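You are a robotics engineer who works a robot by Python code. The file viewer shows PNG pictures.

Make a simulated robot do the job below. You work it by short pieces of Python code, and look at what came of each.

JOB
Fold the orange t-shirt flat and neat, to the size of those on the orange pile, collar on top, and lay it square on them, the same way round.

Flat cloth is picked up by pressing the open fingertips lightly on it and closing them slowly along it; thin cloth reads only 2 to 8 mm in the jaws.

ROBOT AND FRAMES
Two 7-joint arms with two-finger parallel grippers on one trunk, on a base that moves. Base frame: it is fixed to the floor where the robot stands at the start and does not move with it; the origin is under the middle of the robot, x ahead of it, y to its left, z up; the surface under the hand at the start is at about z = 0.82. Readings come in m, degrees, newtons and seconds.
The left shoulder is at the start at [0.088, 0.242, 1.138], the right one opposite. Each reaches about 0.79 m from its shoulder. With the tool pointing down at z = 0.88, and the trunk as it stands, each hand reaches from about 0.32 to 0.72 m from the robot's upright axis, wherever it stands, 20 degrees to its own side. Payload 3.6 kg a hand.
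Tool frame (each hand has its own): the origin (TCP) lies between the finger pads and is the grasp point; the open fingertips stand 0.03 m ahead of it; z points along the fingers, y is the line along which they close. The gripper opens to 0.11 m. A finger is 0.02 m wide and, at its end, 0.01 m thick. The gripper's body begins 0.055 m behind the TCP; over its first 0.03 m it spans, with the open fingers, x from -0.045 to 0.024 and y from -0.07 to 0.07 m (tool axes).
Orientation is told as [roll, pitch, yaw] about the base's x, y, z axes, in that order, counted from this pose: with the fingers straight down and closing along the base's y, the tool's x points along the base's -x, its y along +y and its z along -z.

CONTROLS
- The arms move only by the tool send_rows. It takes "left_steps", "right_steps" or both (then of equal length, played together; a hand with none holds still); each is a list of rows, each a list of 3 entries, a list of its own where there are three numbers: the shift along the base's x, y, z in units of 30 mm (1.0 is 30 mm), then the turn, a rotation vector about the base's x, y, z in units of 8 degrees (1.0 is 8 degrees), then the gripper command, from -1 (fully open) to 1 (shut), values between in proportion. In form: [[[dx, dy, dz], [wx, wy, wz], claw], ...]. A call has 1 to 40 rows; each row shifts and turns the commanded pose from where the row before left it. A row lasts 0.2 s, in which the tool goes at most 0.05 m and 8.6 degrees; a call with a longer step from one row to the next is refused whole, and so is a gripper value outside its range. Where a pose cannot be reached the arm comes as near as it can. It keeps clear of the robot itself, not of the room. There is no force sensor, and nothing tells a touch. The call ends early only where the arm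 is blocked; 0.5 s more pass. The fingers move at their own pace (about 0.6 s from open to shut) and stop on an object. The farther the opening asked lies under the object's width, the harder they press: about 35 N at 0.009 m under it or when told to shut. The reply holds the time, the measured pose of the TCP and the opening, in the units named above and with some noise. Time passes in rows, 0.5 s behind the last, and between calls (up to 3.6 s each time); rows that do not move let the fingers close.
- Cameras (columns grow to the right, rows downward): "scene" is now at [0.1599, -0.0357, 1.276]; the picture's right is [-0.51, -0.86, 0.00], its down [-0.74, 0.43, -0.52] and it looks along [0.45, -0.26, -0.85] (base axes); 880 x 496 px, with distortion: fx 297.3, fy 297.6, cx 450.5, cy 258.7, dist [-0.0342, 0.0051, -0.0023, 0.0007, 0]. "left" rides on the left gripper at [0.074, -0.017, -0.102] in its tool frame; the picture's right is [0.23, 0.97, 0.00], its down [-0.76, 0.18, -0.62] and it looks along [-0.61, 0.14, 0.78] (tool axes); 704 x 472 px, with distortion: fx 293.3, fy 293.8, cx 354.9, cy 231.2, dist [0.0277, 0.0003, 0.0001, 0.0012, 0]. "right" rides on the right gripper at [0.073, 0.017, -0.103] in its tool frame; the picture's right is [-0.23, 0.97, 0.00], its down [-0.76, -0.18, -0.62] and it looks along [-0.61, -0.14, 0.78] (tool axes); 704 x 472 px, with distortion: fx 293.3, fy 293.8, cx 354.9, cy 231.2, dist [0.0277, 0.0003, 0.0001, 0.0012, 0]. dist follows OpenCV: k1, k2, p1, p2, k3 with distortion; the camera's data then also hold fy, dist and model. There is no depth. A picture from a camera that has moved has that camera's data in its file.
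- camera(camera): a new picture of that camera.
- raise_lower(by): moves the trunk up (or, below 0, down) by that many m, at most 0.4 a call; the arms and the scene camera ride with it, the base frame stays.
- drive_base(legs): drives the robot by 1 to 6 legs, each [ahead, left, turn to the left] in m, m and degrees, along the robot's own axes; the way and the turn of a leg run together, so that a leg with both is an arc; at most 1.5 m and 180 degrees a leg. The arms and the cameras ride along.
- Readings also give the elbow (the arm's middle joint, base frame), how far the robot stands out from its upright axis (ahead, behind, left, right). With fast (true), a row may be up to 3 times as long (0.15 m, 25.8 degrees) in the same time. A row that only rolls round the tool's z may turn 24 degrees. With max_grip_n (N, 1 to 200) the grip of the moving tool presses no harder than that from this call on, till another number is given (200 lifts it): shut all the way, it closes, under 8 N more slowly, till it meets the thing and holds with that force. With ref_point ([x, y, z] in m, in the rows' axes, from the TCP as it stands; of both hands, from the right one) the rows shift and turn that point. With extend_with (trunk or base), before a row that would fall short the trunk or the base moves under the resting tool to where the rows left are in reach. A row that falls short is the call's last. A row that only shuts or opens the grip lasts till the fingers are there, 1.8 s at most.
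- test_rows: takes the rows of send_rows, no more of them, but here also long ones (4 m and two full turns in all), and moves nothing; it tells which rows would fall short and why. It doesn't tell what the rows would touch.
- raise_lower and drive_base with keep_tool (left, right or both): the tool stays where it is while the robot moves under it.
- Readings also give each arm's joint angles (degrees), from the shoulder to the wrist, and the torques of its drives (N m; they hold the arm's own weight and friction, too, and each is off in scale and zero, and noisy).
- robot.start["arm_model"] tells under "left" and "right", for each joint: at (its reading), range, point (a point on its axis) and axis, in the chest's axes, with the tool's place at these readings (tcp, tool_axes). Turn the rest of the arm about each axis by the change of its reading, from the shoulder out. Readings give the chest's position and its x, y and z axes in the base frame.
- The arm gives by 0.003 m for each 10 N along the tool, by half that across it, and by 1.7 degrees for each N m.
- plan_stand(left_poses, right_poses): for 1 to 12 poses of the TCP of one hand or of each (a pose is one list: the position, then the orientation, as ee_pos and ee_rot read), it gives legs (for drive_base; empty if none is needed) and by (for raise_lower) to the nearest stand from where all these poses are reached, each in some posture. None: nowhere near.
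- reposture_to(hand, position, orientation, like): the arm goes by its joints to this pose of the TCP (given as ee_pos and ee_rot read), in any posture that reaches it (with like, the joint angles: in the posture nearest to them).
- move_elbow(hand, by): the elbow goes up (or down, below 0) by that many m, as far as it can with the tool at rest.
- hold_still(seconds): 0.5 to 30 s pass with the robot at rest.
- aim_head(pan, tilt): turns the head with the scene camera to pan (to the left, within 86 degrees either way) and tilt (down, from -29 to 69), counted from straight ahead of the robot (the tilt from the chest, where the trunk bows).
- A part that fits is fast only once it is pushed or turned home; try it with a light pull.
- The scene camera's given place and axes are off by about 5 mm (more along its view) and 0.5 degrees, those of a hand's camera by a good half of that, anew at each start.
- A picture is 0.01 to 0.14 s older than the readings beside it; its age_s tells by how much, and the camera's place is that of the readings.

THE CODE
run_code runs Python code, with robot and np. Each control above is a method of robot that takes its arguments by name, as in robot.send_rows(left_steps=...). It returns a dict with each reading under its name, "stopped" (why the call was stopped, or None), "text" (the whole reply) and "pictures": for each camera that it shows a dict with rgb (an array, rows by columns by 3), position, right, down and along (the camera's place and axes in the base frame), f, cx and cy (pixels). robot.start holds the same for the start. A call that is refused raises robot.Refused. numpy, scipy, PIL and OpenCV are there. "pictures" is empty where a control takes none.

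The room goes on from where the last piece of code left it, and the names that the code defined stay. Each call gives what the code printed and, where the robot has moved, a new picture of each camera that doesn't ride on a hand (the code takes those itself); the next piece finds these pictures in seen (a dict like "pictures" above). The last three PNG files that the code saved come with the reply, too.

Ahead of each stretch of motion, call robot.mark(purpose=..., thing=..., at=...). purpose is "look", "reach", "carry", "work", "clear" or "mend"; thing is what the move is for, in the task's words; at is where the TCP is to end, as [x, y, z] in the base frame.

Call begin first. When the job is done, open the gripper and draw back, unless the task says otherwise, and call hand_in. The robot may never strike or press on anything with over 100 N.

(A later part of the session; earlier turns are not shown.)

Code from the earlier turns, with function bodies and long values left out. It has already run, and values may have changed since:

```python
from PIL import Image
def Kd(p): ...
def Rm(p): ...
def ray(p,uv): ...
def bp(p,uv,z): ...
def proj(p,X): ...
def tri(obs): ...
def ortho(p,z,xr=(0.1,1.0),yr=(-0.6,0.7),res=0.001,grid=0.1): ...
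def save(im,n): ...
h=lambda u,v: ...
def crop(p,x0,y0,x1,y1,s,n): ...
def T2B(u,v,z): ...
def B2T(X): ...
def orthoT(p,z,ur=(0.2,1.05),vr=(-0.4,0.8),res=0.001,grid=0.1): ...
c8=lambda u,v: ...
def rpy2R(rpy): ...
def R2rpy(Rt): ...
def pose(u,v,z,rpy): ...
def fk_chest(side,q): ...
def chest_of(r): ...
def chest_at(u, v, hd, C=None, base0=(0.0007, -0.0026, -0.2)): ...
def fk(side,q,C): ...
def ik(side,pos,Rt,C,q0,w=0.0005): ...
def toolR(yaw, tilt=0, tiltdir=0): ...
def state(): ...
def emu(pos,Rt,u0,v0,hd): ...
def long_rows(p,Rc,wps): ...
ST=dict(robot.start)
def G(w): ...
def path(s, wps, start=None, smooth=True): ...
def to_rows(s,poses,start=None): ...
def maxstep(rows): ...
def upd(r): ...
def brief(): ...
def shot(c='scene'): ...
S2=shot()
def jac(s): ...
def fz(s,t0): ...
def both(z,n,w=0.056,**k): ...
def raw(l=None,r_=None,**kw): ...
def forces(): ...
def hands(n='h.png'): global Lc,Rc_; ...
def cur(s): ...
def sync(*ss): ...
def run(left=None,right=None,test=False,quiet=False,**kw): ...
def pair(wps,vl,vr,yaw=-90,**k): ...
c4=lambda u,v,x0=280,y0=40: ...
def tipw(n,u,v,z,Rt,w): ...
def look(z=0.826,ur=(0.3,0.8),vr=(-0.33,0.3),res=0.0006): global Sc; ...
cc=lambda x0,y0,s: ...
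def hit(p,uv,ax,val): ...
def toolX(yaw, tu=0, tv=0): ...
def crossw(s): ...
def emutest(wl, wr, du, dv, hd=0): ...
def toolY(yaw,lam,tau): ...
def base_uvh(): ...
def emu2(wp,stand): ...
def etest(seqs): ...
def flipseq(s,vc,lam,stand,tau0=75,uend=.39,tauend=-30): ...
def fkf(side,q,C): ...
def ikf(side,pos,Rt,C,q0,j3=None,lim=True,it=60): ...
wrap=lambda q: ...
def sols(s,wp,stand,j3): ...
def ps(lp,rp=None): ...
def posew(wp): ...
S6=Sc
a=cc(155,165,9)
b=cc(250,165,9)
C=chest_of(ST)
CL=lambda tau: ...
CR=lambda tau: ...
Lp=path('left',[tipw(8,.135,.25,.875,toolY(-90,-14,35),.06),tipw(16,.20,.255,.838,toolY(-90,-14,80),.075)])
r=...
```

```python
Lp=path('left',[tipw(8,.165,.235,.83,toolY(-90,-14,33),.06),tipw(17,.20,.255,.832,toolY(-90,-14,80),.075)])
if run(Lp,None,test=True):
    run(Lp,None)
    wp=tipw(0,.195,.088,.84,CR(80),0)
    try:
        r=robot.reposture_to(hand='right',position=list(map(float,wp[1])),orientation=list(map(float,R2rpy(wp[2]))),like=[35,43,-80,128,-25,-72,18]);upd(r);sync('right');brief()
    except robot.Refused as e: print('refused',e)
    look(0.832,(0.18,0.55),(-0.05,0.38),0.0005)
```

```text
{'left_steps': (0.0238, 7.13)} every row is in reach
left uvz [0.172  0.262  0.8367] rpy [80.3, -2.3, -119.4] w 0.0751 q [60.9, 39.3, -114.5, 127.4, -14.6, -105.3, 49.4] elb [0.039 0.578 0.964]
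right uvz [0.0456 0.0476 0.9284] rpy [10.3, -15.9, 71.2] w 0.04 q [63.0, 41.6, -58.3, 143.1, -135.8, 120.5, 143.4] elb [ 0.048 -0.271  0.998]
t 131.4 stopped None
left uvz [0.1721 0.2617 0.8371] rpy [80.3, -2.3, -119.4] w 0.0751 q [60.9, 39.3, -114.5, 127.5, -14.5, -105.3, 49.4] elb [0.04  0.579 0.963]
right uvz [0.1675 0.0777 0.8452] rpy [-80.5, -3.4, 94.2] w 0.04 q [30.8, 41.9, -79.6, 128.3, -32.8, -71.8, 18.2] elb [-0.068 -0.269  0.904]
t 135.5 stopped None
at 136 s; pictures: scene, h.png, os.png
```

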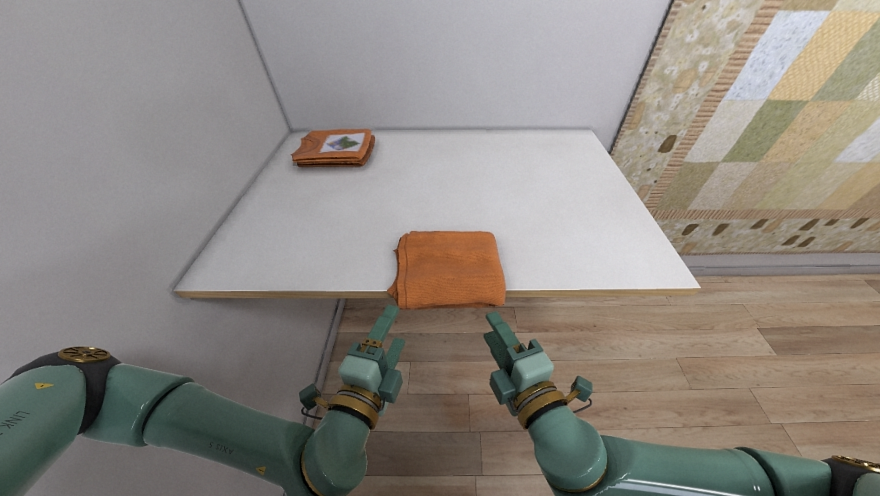

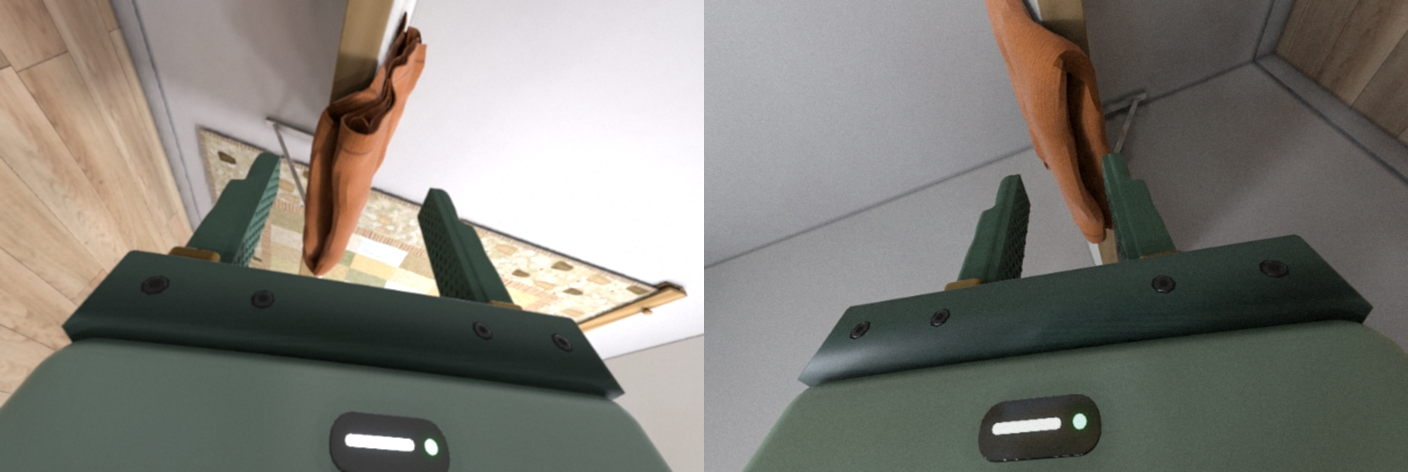

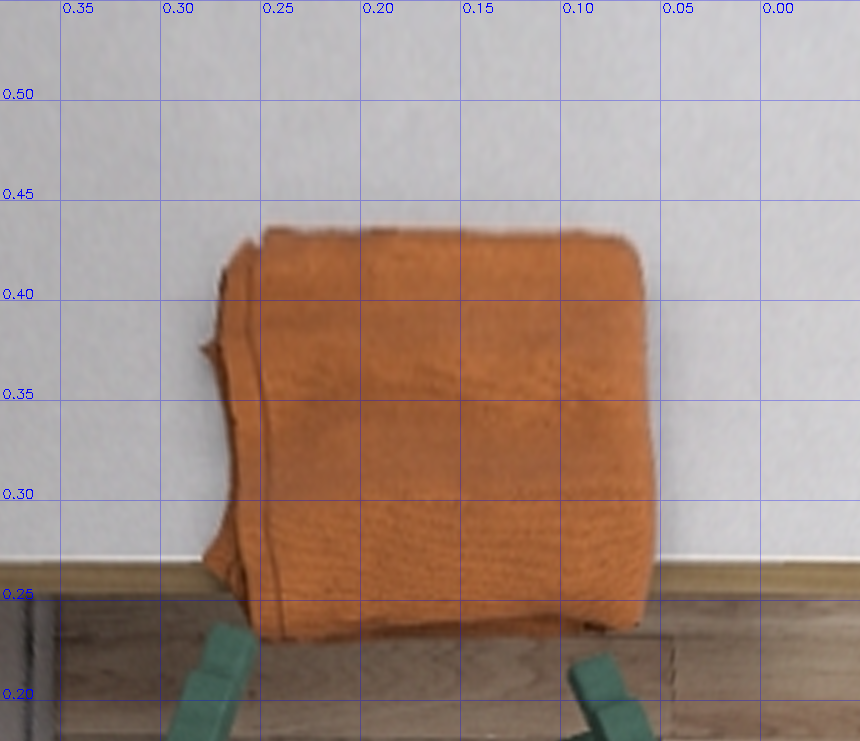

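```python
crop(Lc,280,10,450,290,4,'c0.png');crop(Rc_,270,0,440,280,4,'c1.png')
save(np.hstack([np.array(Image.open('c0.png')),np.array(Image.open('c1.png'))]),'c1.png')
crop(Sc,370,220,530,330,9,'c0.png')
for k,o in {'collar corner top loop':[(Lc,(362,134)),(Rc_,(392,241))],'spine corner':[(Lc,(317,275)),(Rc_,(362,50))],'cc scene':[(Lc,(362,134)),(Sc,(400,308))],'sp scene':[(Rc_,(362,50)),(Sc,(503,305))]}.items():
    X,e=tri(o);print(k,B2T(X).round(4),e)
for q in[(330,108),(322,120),(345,135),(362,135),(380,128),(312,150)]: print(q,hit(Lc,q,1,0.245).round(3))
for q in[(350,0),(332,90),(393,0),(380,50)]: print('table',q,hit(Lc,q,0,0.275).round(3))
for q in[(350,55),(365,45),(385,55),(398,100),(330,70)]: print(q,hit(Rc_,q,1,0.075).round(3))
```

```text
collar corner top loop [0.2493 0.253  0.8226] [np.float64(0.0021), np.float64(0.0021)]
spine corner [0.2529 0.0551 0.816 ] [np.float64(0.0024), np.float64(0.0024)]
cc scene [0.2401 0.2546 0.8231] [np.float64(0.0045), np.float64(0.0045)]
sp scene [0.25   0.056  0.8128] [np.float64(0.0023), np.float64(0.0023)]
(330, 108) [0.279 0.245 0.797]
(322, 120) [0.262 0.245 0.796]
(345, 135) [0.254 0.245 0.814]
(362, 135) [0.261 0.245 0.824]
(380, 128) [0.275 0.245 0.834]
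(312, 150) [0.229 0.245 0.8  ]
table (350, 0) [0.275 0.309 0.799]
table (332, 90) [0.275 0.26  0.797]
table (393, 0) [0.275 0.315 0.82 ]
table (380, 50) [0.275 0.291 0.82 ]
(350, 55) [0.291 0.075 0.815]
(365, 45) [0.295 0.075 0.804]
(385, 55) [0.276 0.075 0.796]
(398, 100) [0.231 0.075 0.803]
(330, 70) [0.282 0.075 0.831]
at 136 s; pictures: c1.png, c0.png
```

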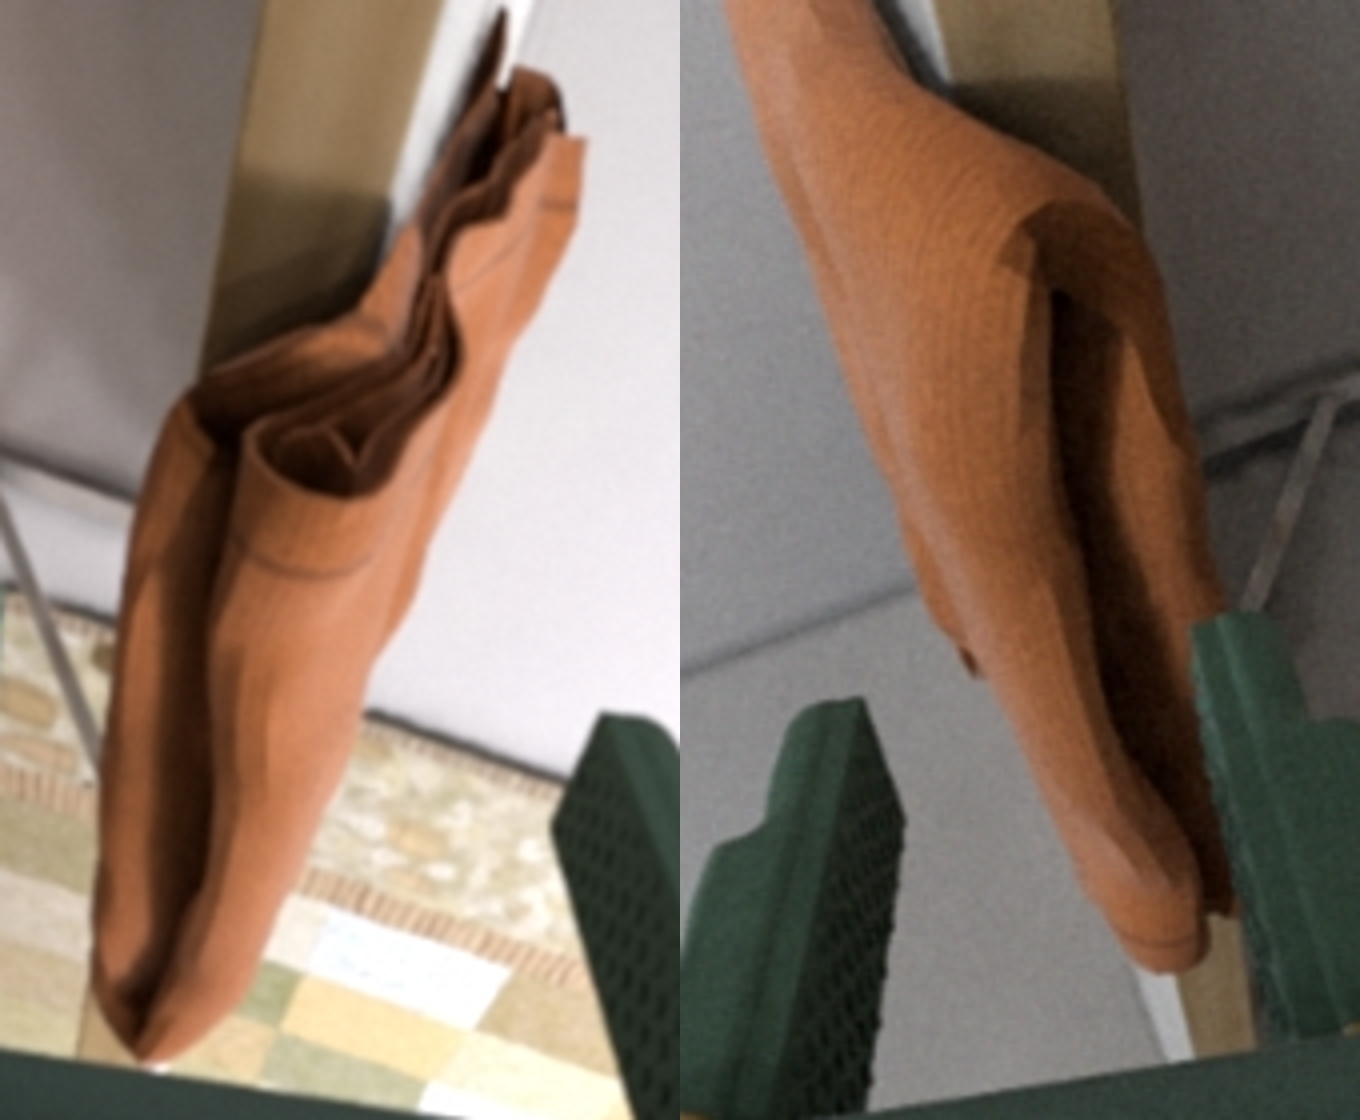

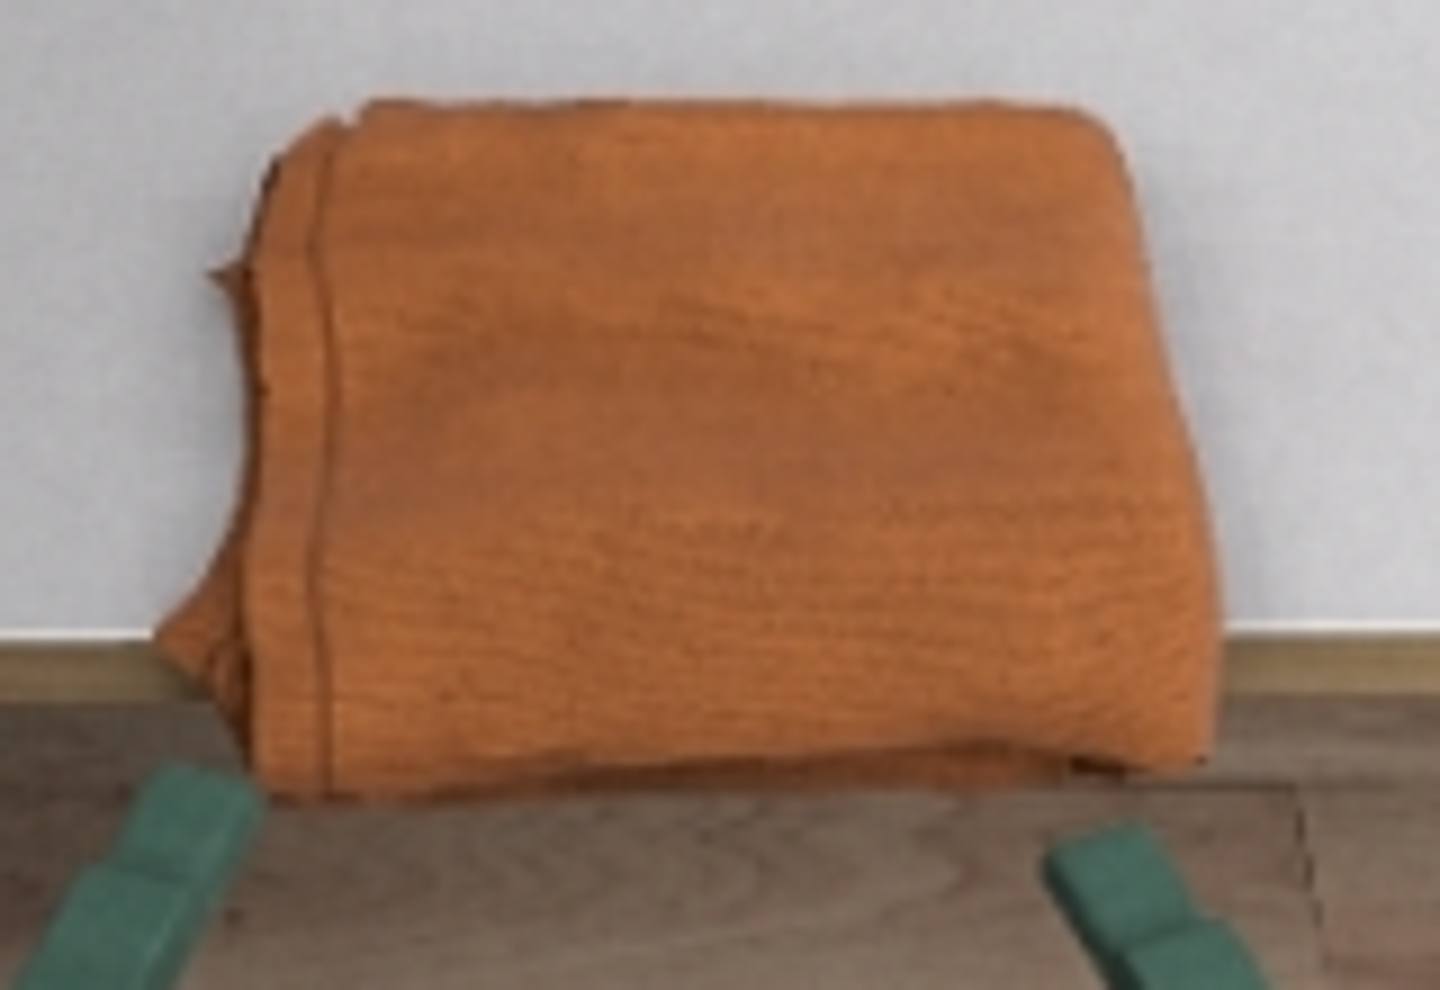

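```python
CL=lambda tau:toolY(-90,-14,tau)
VLc,VRc=.222,.088
Lp=path('left',[tipw(5,.225,.234,.828,CL(84),.092),tipw(10,.271,VLc,.828,CL(85),.092)])
Rp=path('right',[tipw(5,.222,.072,.829,CR(84),.092),tipw(10,.271,VRc,.829,CR(85),.092)])
if run(Lp,Rp,test=True):
    run(Lp,Rp);look(0.822,(0.18,0.55),(-0.05,0.38),0.0005)
```

```text
{'left_steps': (0.0124, 1.06), 'right_steps': (0.0138, 1.08)} every row is in reach
left uvz [0.243  0.2283 0.8307] rpy [85.3, -1.2, -119.3] w 0.0923 q [65.1, 31.0, -111.6, 112.5, -14.8, -98.3, 50.8] elb [0.07  0.538 0.965]
right uvz [0.2431 0.0784 0.8311] rpy [-85.5, -1.7, 94.6] w 0.0922 q [37.3, 38.1, -77.1, 113.5, -39.3, -61.0, 23.5] elb [-0.035 -0.252  0.906]
t 138.0 stopped None
at 138 s; pictures: scene, h.png, os.png
```

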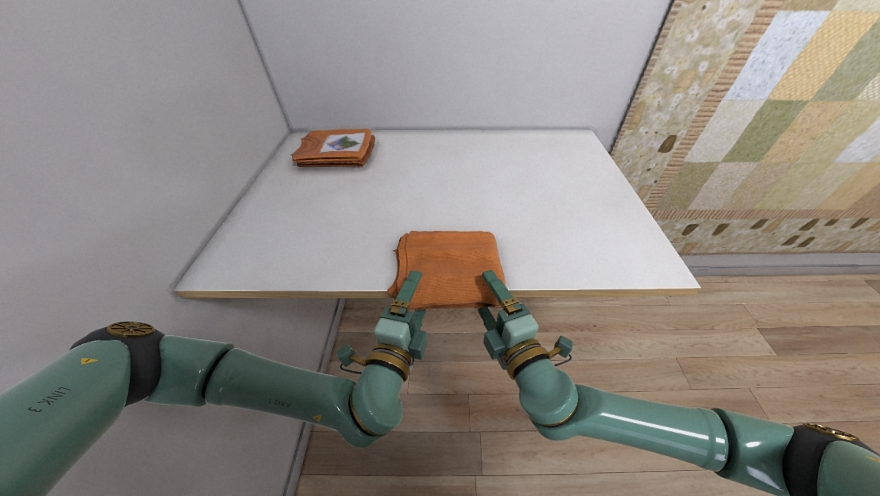

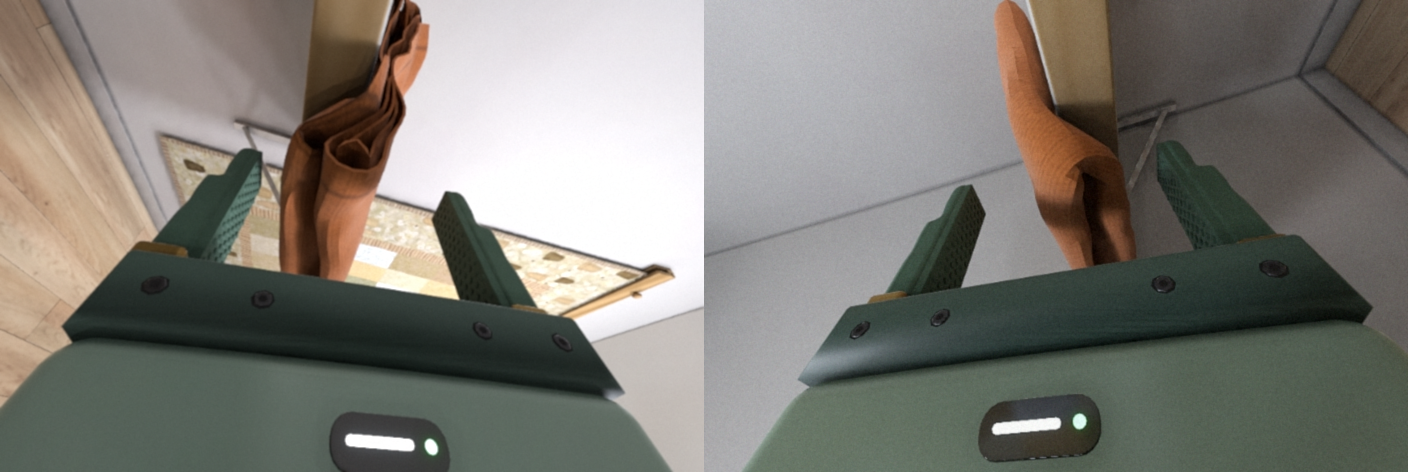

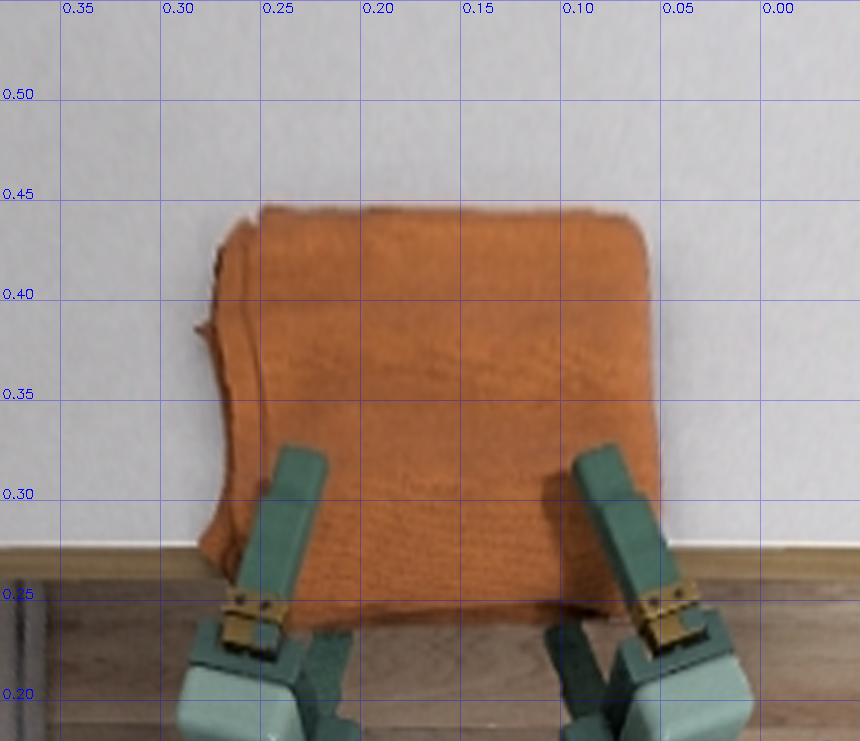

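```python
Lp=path('left',[tipw(9,.266,VLc+.001,.830,CL(85),0),tipw(11,.266,VLc+.001,.831,CL(85),0)],smooth=False)
Rp=path('right',[tipw(9,.266,VRc-.001,.831,CR(85),0),tipw(11,.266,VRc-.001,.832,CR(85),0)],smooth=False)
run(Lp,Rp);look(0.83,(0.18,0.55),(-0.05,0.38),0.0005)
```

```text
left uvz [0.2374 0.2297 0.8334] rpy [85.0, -1.2, -119.4] w 0.0079 q [65.5, 31.5, -112.2, 114.1, -14.0, -99.5, 50.9] elb [0.071 0.54  0.967]
right uvz [0.2382 0.0771 0.8335] rpy [-85.2, -1.8, 94.7] w 0.0073 q [37.8, 38.8, -78.2, 114.8, -38.3, -62.3, 23.7] elb [-0.035 -0.256  0.908]
t 141.8 stopped None
at 142 s; pictures: scene, h.png, os.png
```

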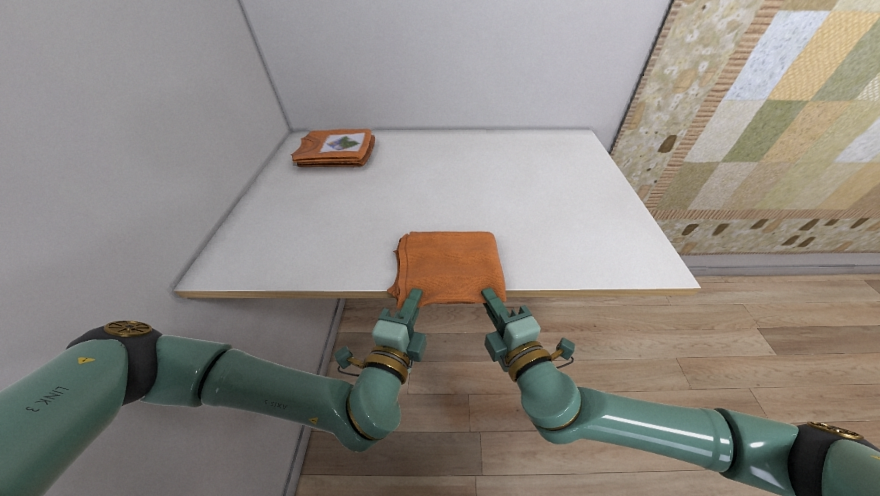

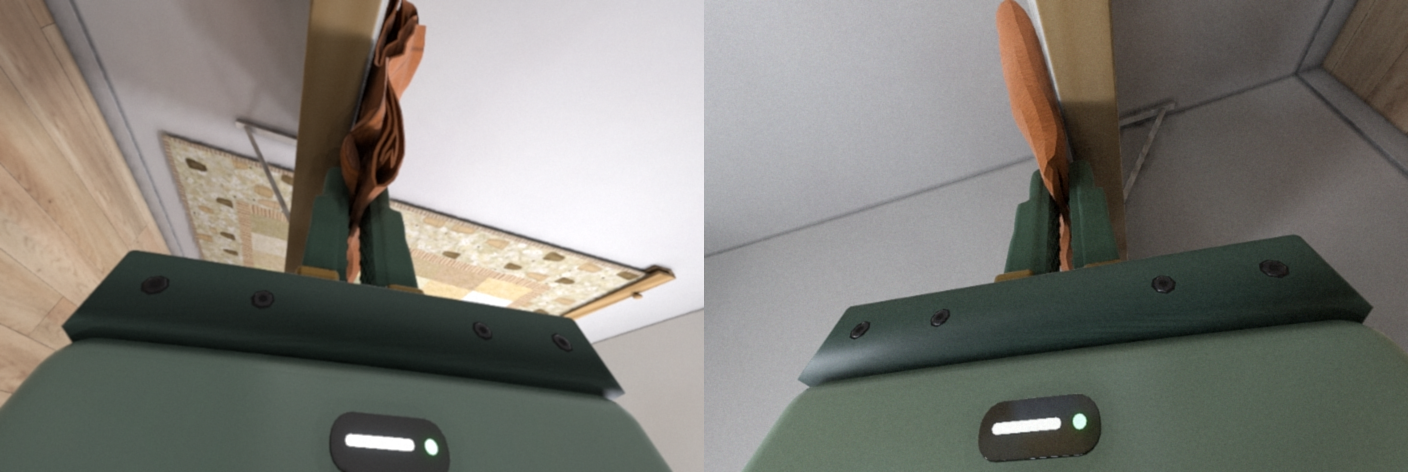

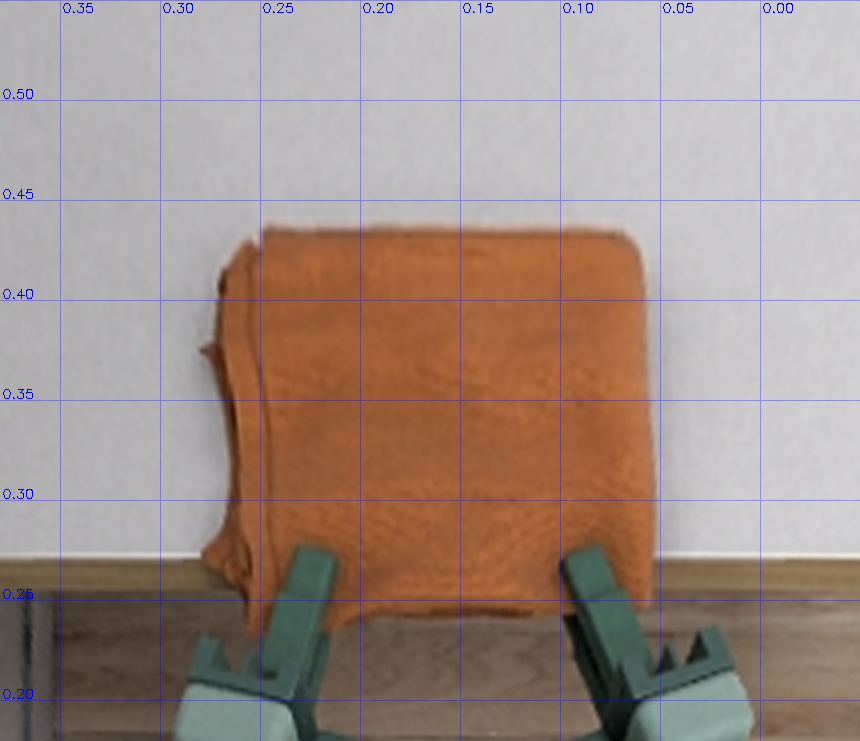

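```python
robot.mark(purpose="work",thing="folded orange t-shirt: turn it over, collar on top",at=list(map(float,T2B(.46,.228,.865))))
VLc+=.001;VRc-=.001
def two(wps,**k):
    return path('left',[tipw(n,u,VLc,z,CL(t),w) for n,u,z,t,w in wps],**k),path('right',[tipw(n,u,VRc,z+.001,CR(t),w) for n,u,z,t,w in wps],**k)
Lp,Rp=two([(3,.268,.852,72,0),(9,.282,.905,36,0),(17,.298,.995,0,0)])
if run(Lp,Rp,test=True):
    run(Lp,Rp);hands();Sc=shot();crop(Sc,330,130,570,330,6,'c0.png')
```

```text
{'left_steps': (0.0168, 7.72), 'right_steps': (0.0167, 7.72)} every row is in reach
left uvz [0.2982 0.2295 1.024 ] rpy [0.3, -14.3, -105.7] w 0.0074 q [107.5, 27.1, -86.6, 88.4, 133.2, -100.8, 3.2] elb [0.138 0.516 1.173]
right uvz [0.2987 0.0769 1.0237] rpy [-0.1, -20.1, 74.5] w 0.0071 q [93.1, 27.7, -66.5, 89.4, 129.5, -112.7, 7.3] elb [ 0.13  -0.205  1.11 ]
t 145.8 stopped None
at 146 s; pictures: scene, h.png, c0.png
```

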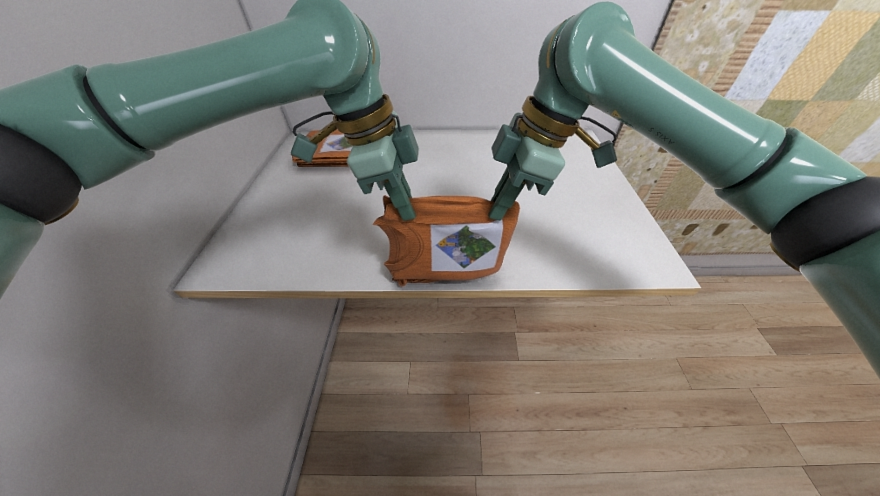

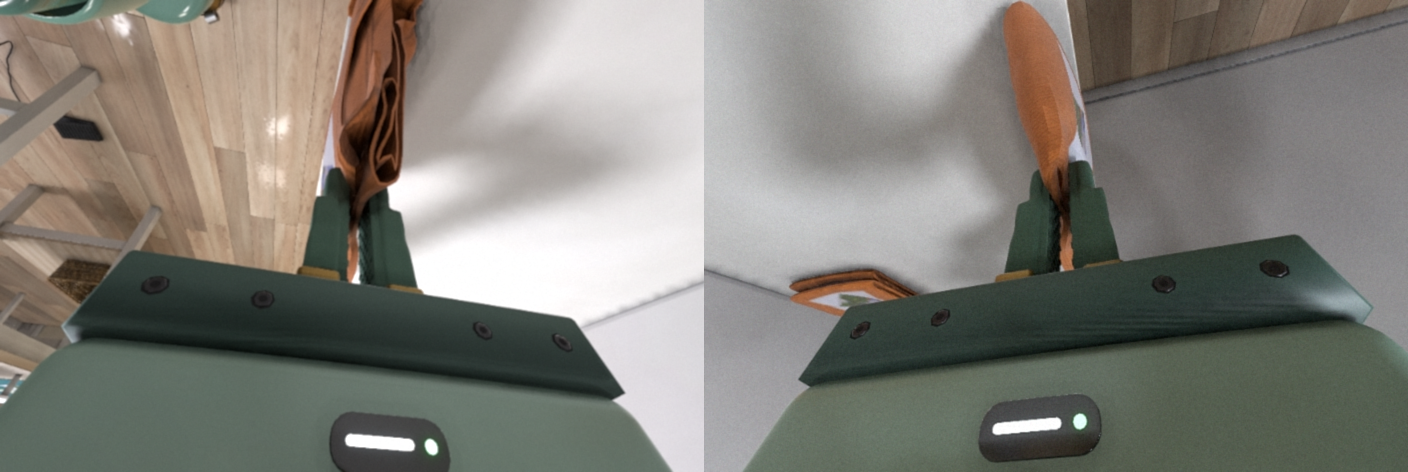

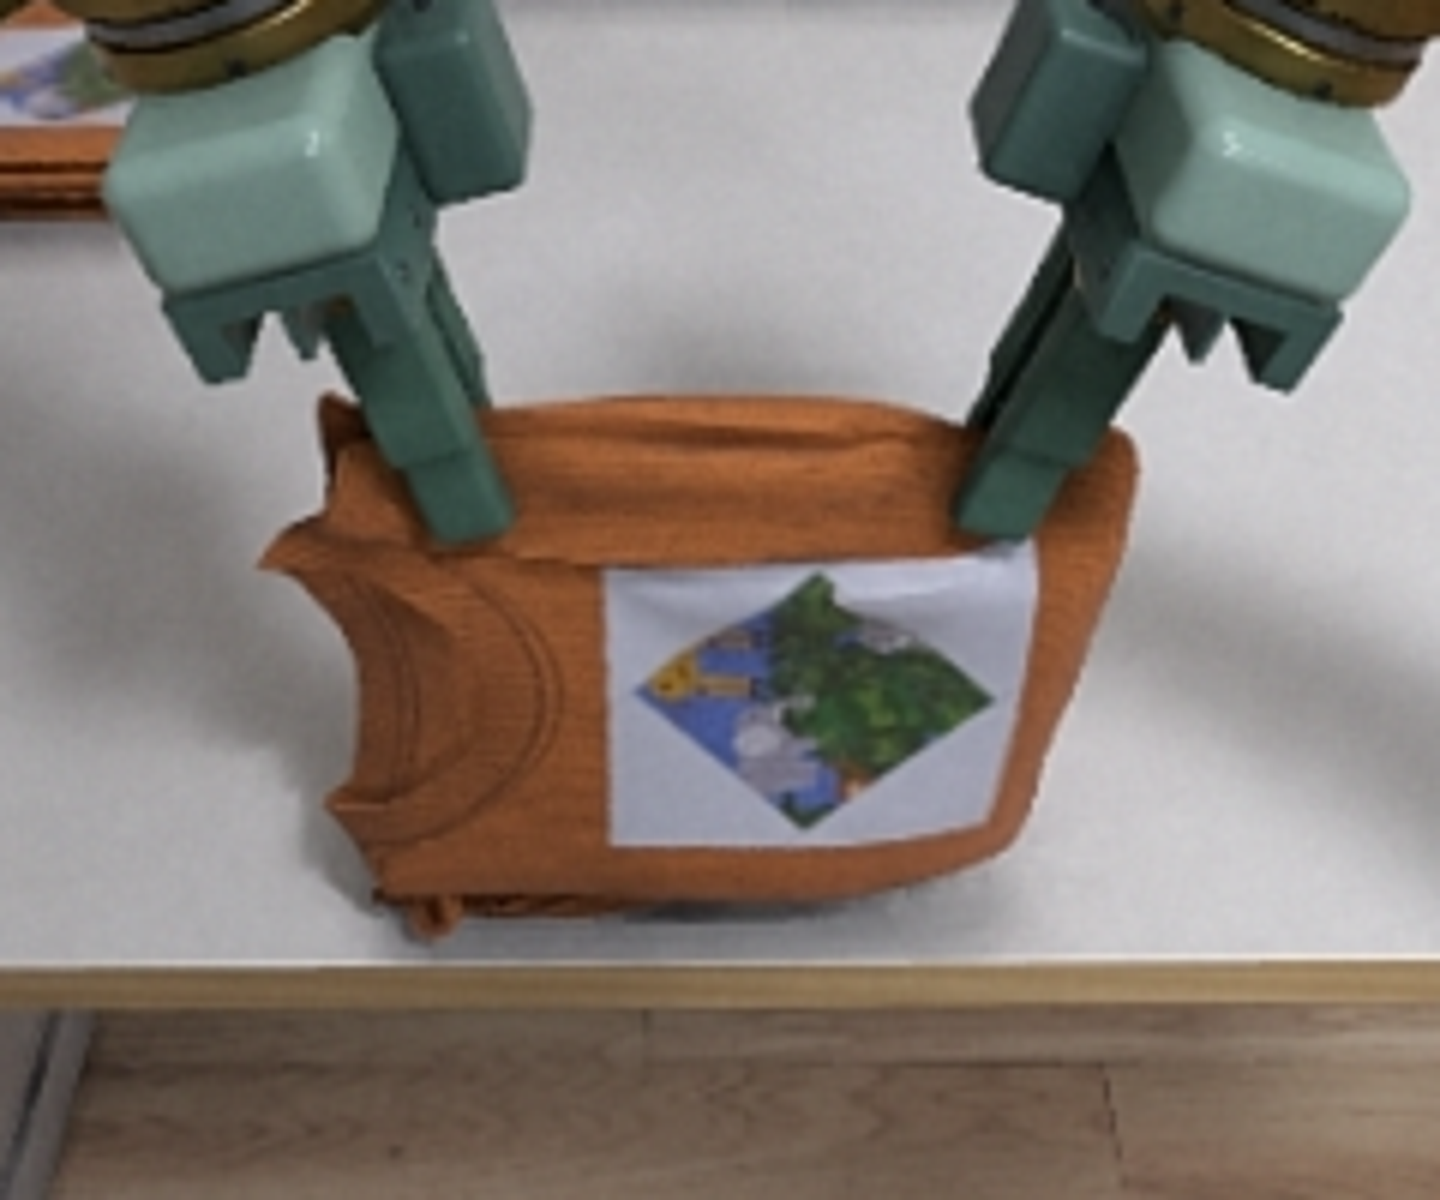

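```python
crop(Sc,380,255,470,295,16,'c0.png');crop(Lc,290,0,450,220,6,'c1.png')
```

```text
at 146 s; pictures: c0.png, c1.png
```

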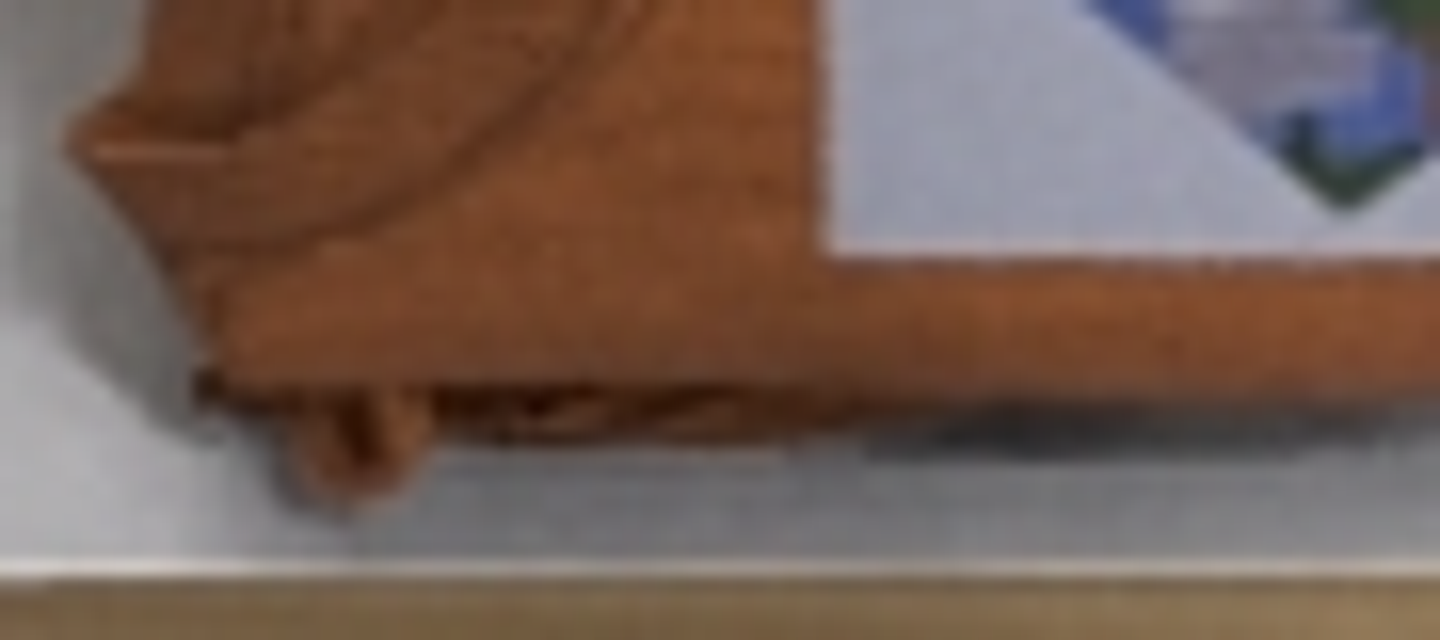

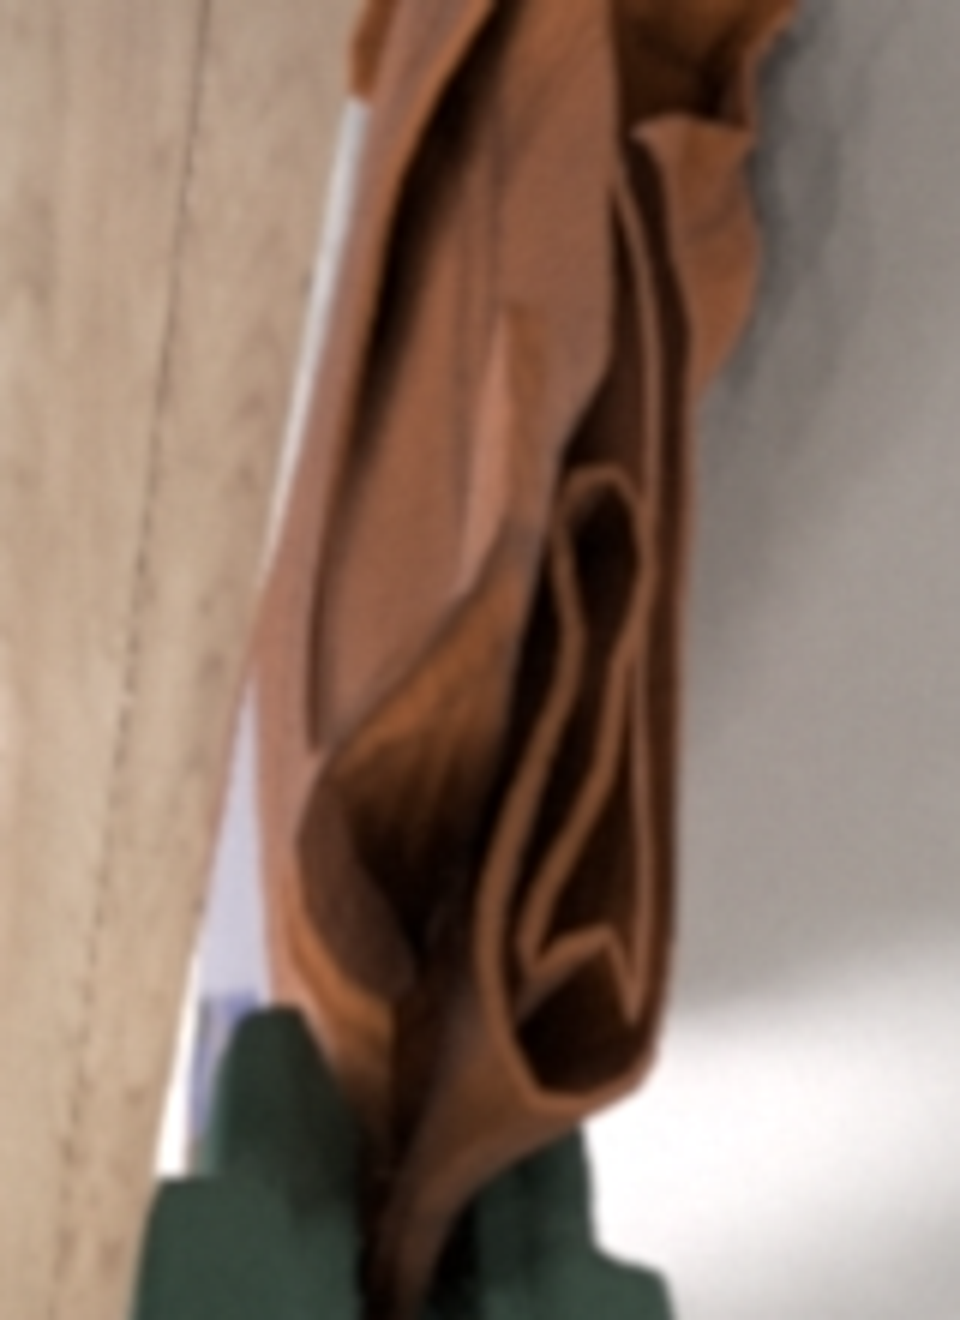

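```python
r=robot.drive_base(legs=[[0.16,0,0]],keep_tool='both');upd(r);brief();print(base_uvh())
sync()
Lp,Rp=two([(3,.306,.976,-5,0),(8,.365,.925,-22,0),(13,.42,.872,-35,0),(17,.443,.843,-42,0)])
if run(Lp,Rp,test=True):
    run(Lp,Rp);look(0.835,(0.2,0.55),(-0.05,0.38),0.0005)
```

```text
left uvz [0.3085 0.227  1.0238] rpy [0.1, -14.1, -105.8] w 0.0074 q [112.9, 37.0, -88.1, 126.5, 130.4, -92.5, 27.9] elb [0.282 0.561 1.194]
right uvz [0.3072 0.075  1.0231] rpy [-0.1, -20.2, 74.4] w 0.0071 q [93.6, 39.5, -68.4, 128.4, 129.6, -104.7, 31.3] elb [ 0.267 -0.265  1.116]
t 150.9 stopped None
(np.float64(-0.07494373728748727), np.float64(0.15911105002916703), np.float64(-0.6000000000000014))
{'left_steps': (0.021, 4.0), 'right_steps': (0.0209, 4.0)} every row is in reach
left uvz [0.4625 0.2297 0.865 ] rpy [-42.7, -10.3, -96.0] w 0.0074 q [85.5, 2.4, -81.6, 29.0, 163.5, -141.1, 0.5] elb [0.321 0.381 1.059]
right uvz [0.4609 0.0773 0.8654] rpy [43.6, -14.7, 60.9] w 0.0071 q [83.3, 5.3, -76.1, 32.8, 160.5, -138.0, -0.3] elb [ 0.313 -0.088  1.05 ]
t 154.8 stopped None
at 155 s; pictures: scene, h.png, os.png
```

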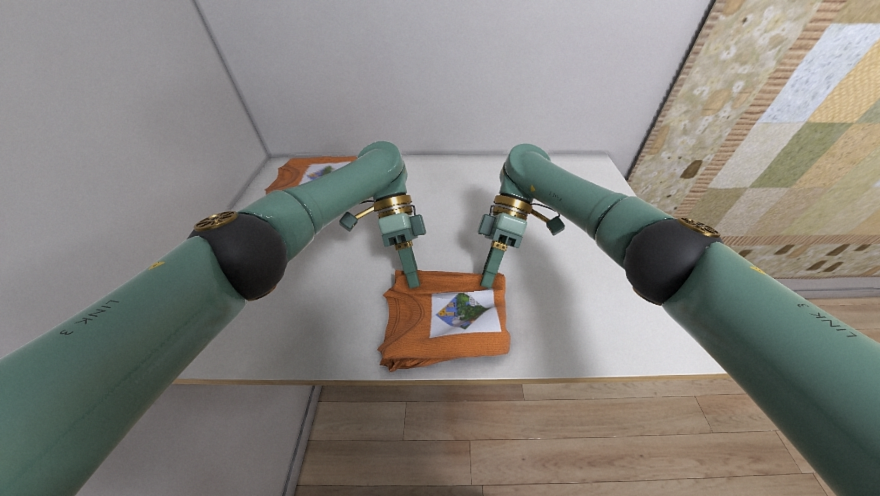

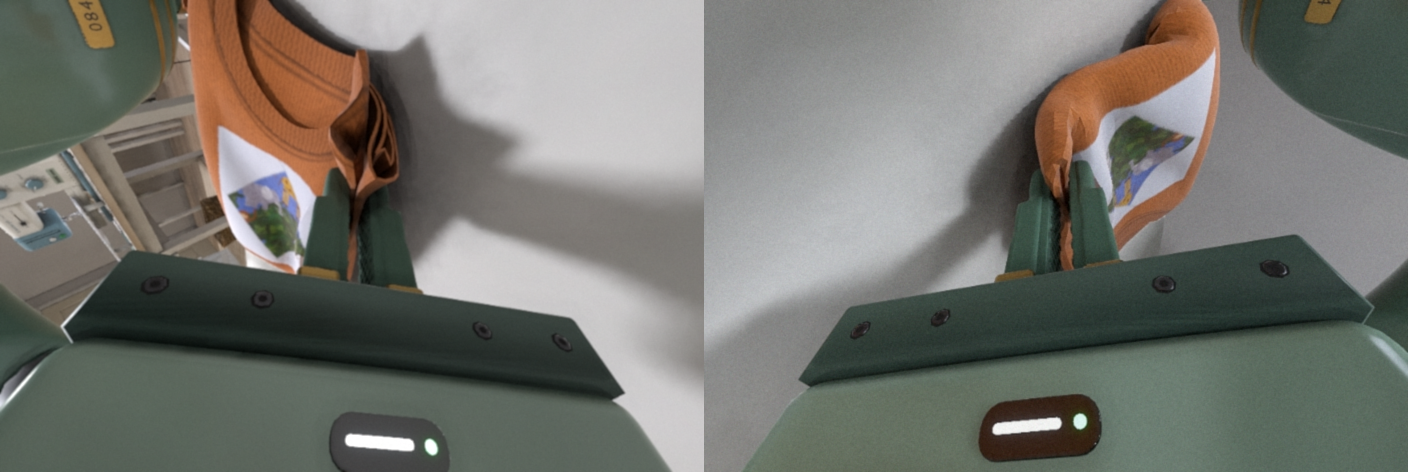

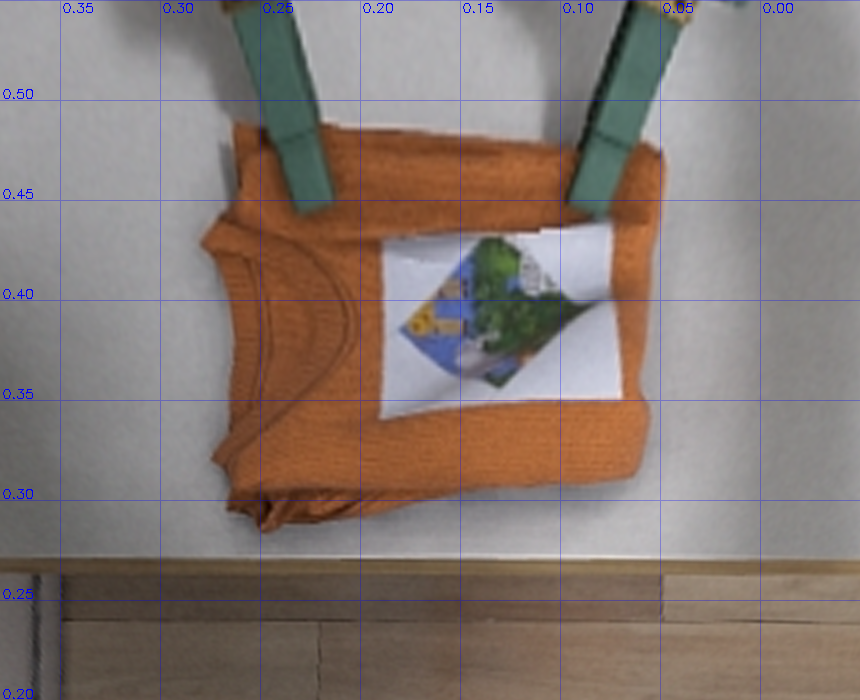

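```python
Lp,Rp=two([(7,.474,.842,-33,0)])
if run(Lp,Rp,test=True):
    run(Lp,Rp);look(0.835,(0.2,0.55),(-0.05,0.38),0.0005);crop(Sc,360,245,530,385,8,'c0.png')
```

```text
{'left_steps': (0.0058, 1.92), 'right_steps': (0.0059, 1.92)} every row is in reach
left uvz [0.4906 0.2297 0.8667] rpy [-34.0, -11.7, -97.5] w 0.0074 q [87.0, 1.8, -79.6, 27.6, 151.2, -132.2, -9.2] elb [0.323 0.377 1.068]
right uvz [0.4891 0.077  0.8664] rpy [35.0, -16.6, 63.3] w 0.0071 q [83.9, 3.4, -69.5, 29.7, 146.2, -132.6, -8.7] elb [ 0.314 -0.078  1.056]
t 157.2 stopped None
at 157 s; pictures: scene, h.png, os.png, c0.png
```

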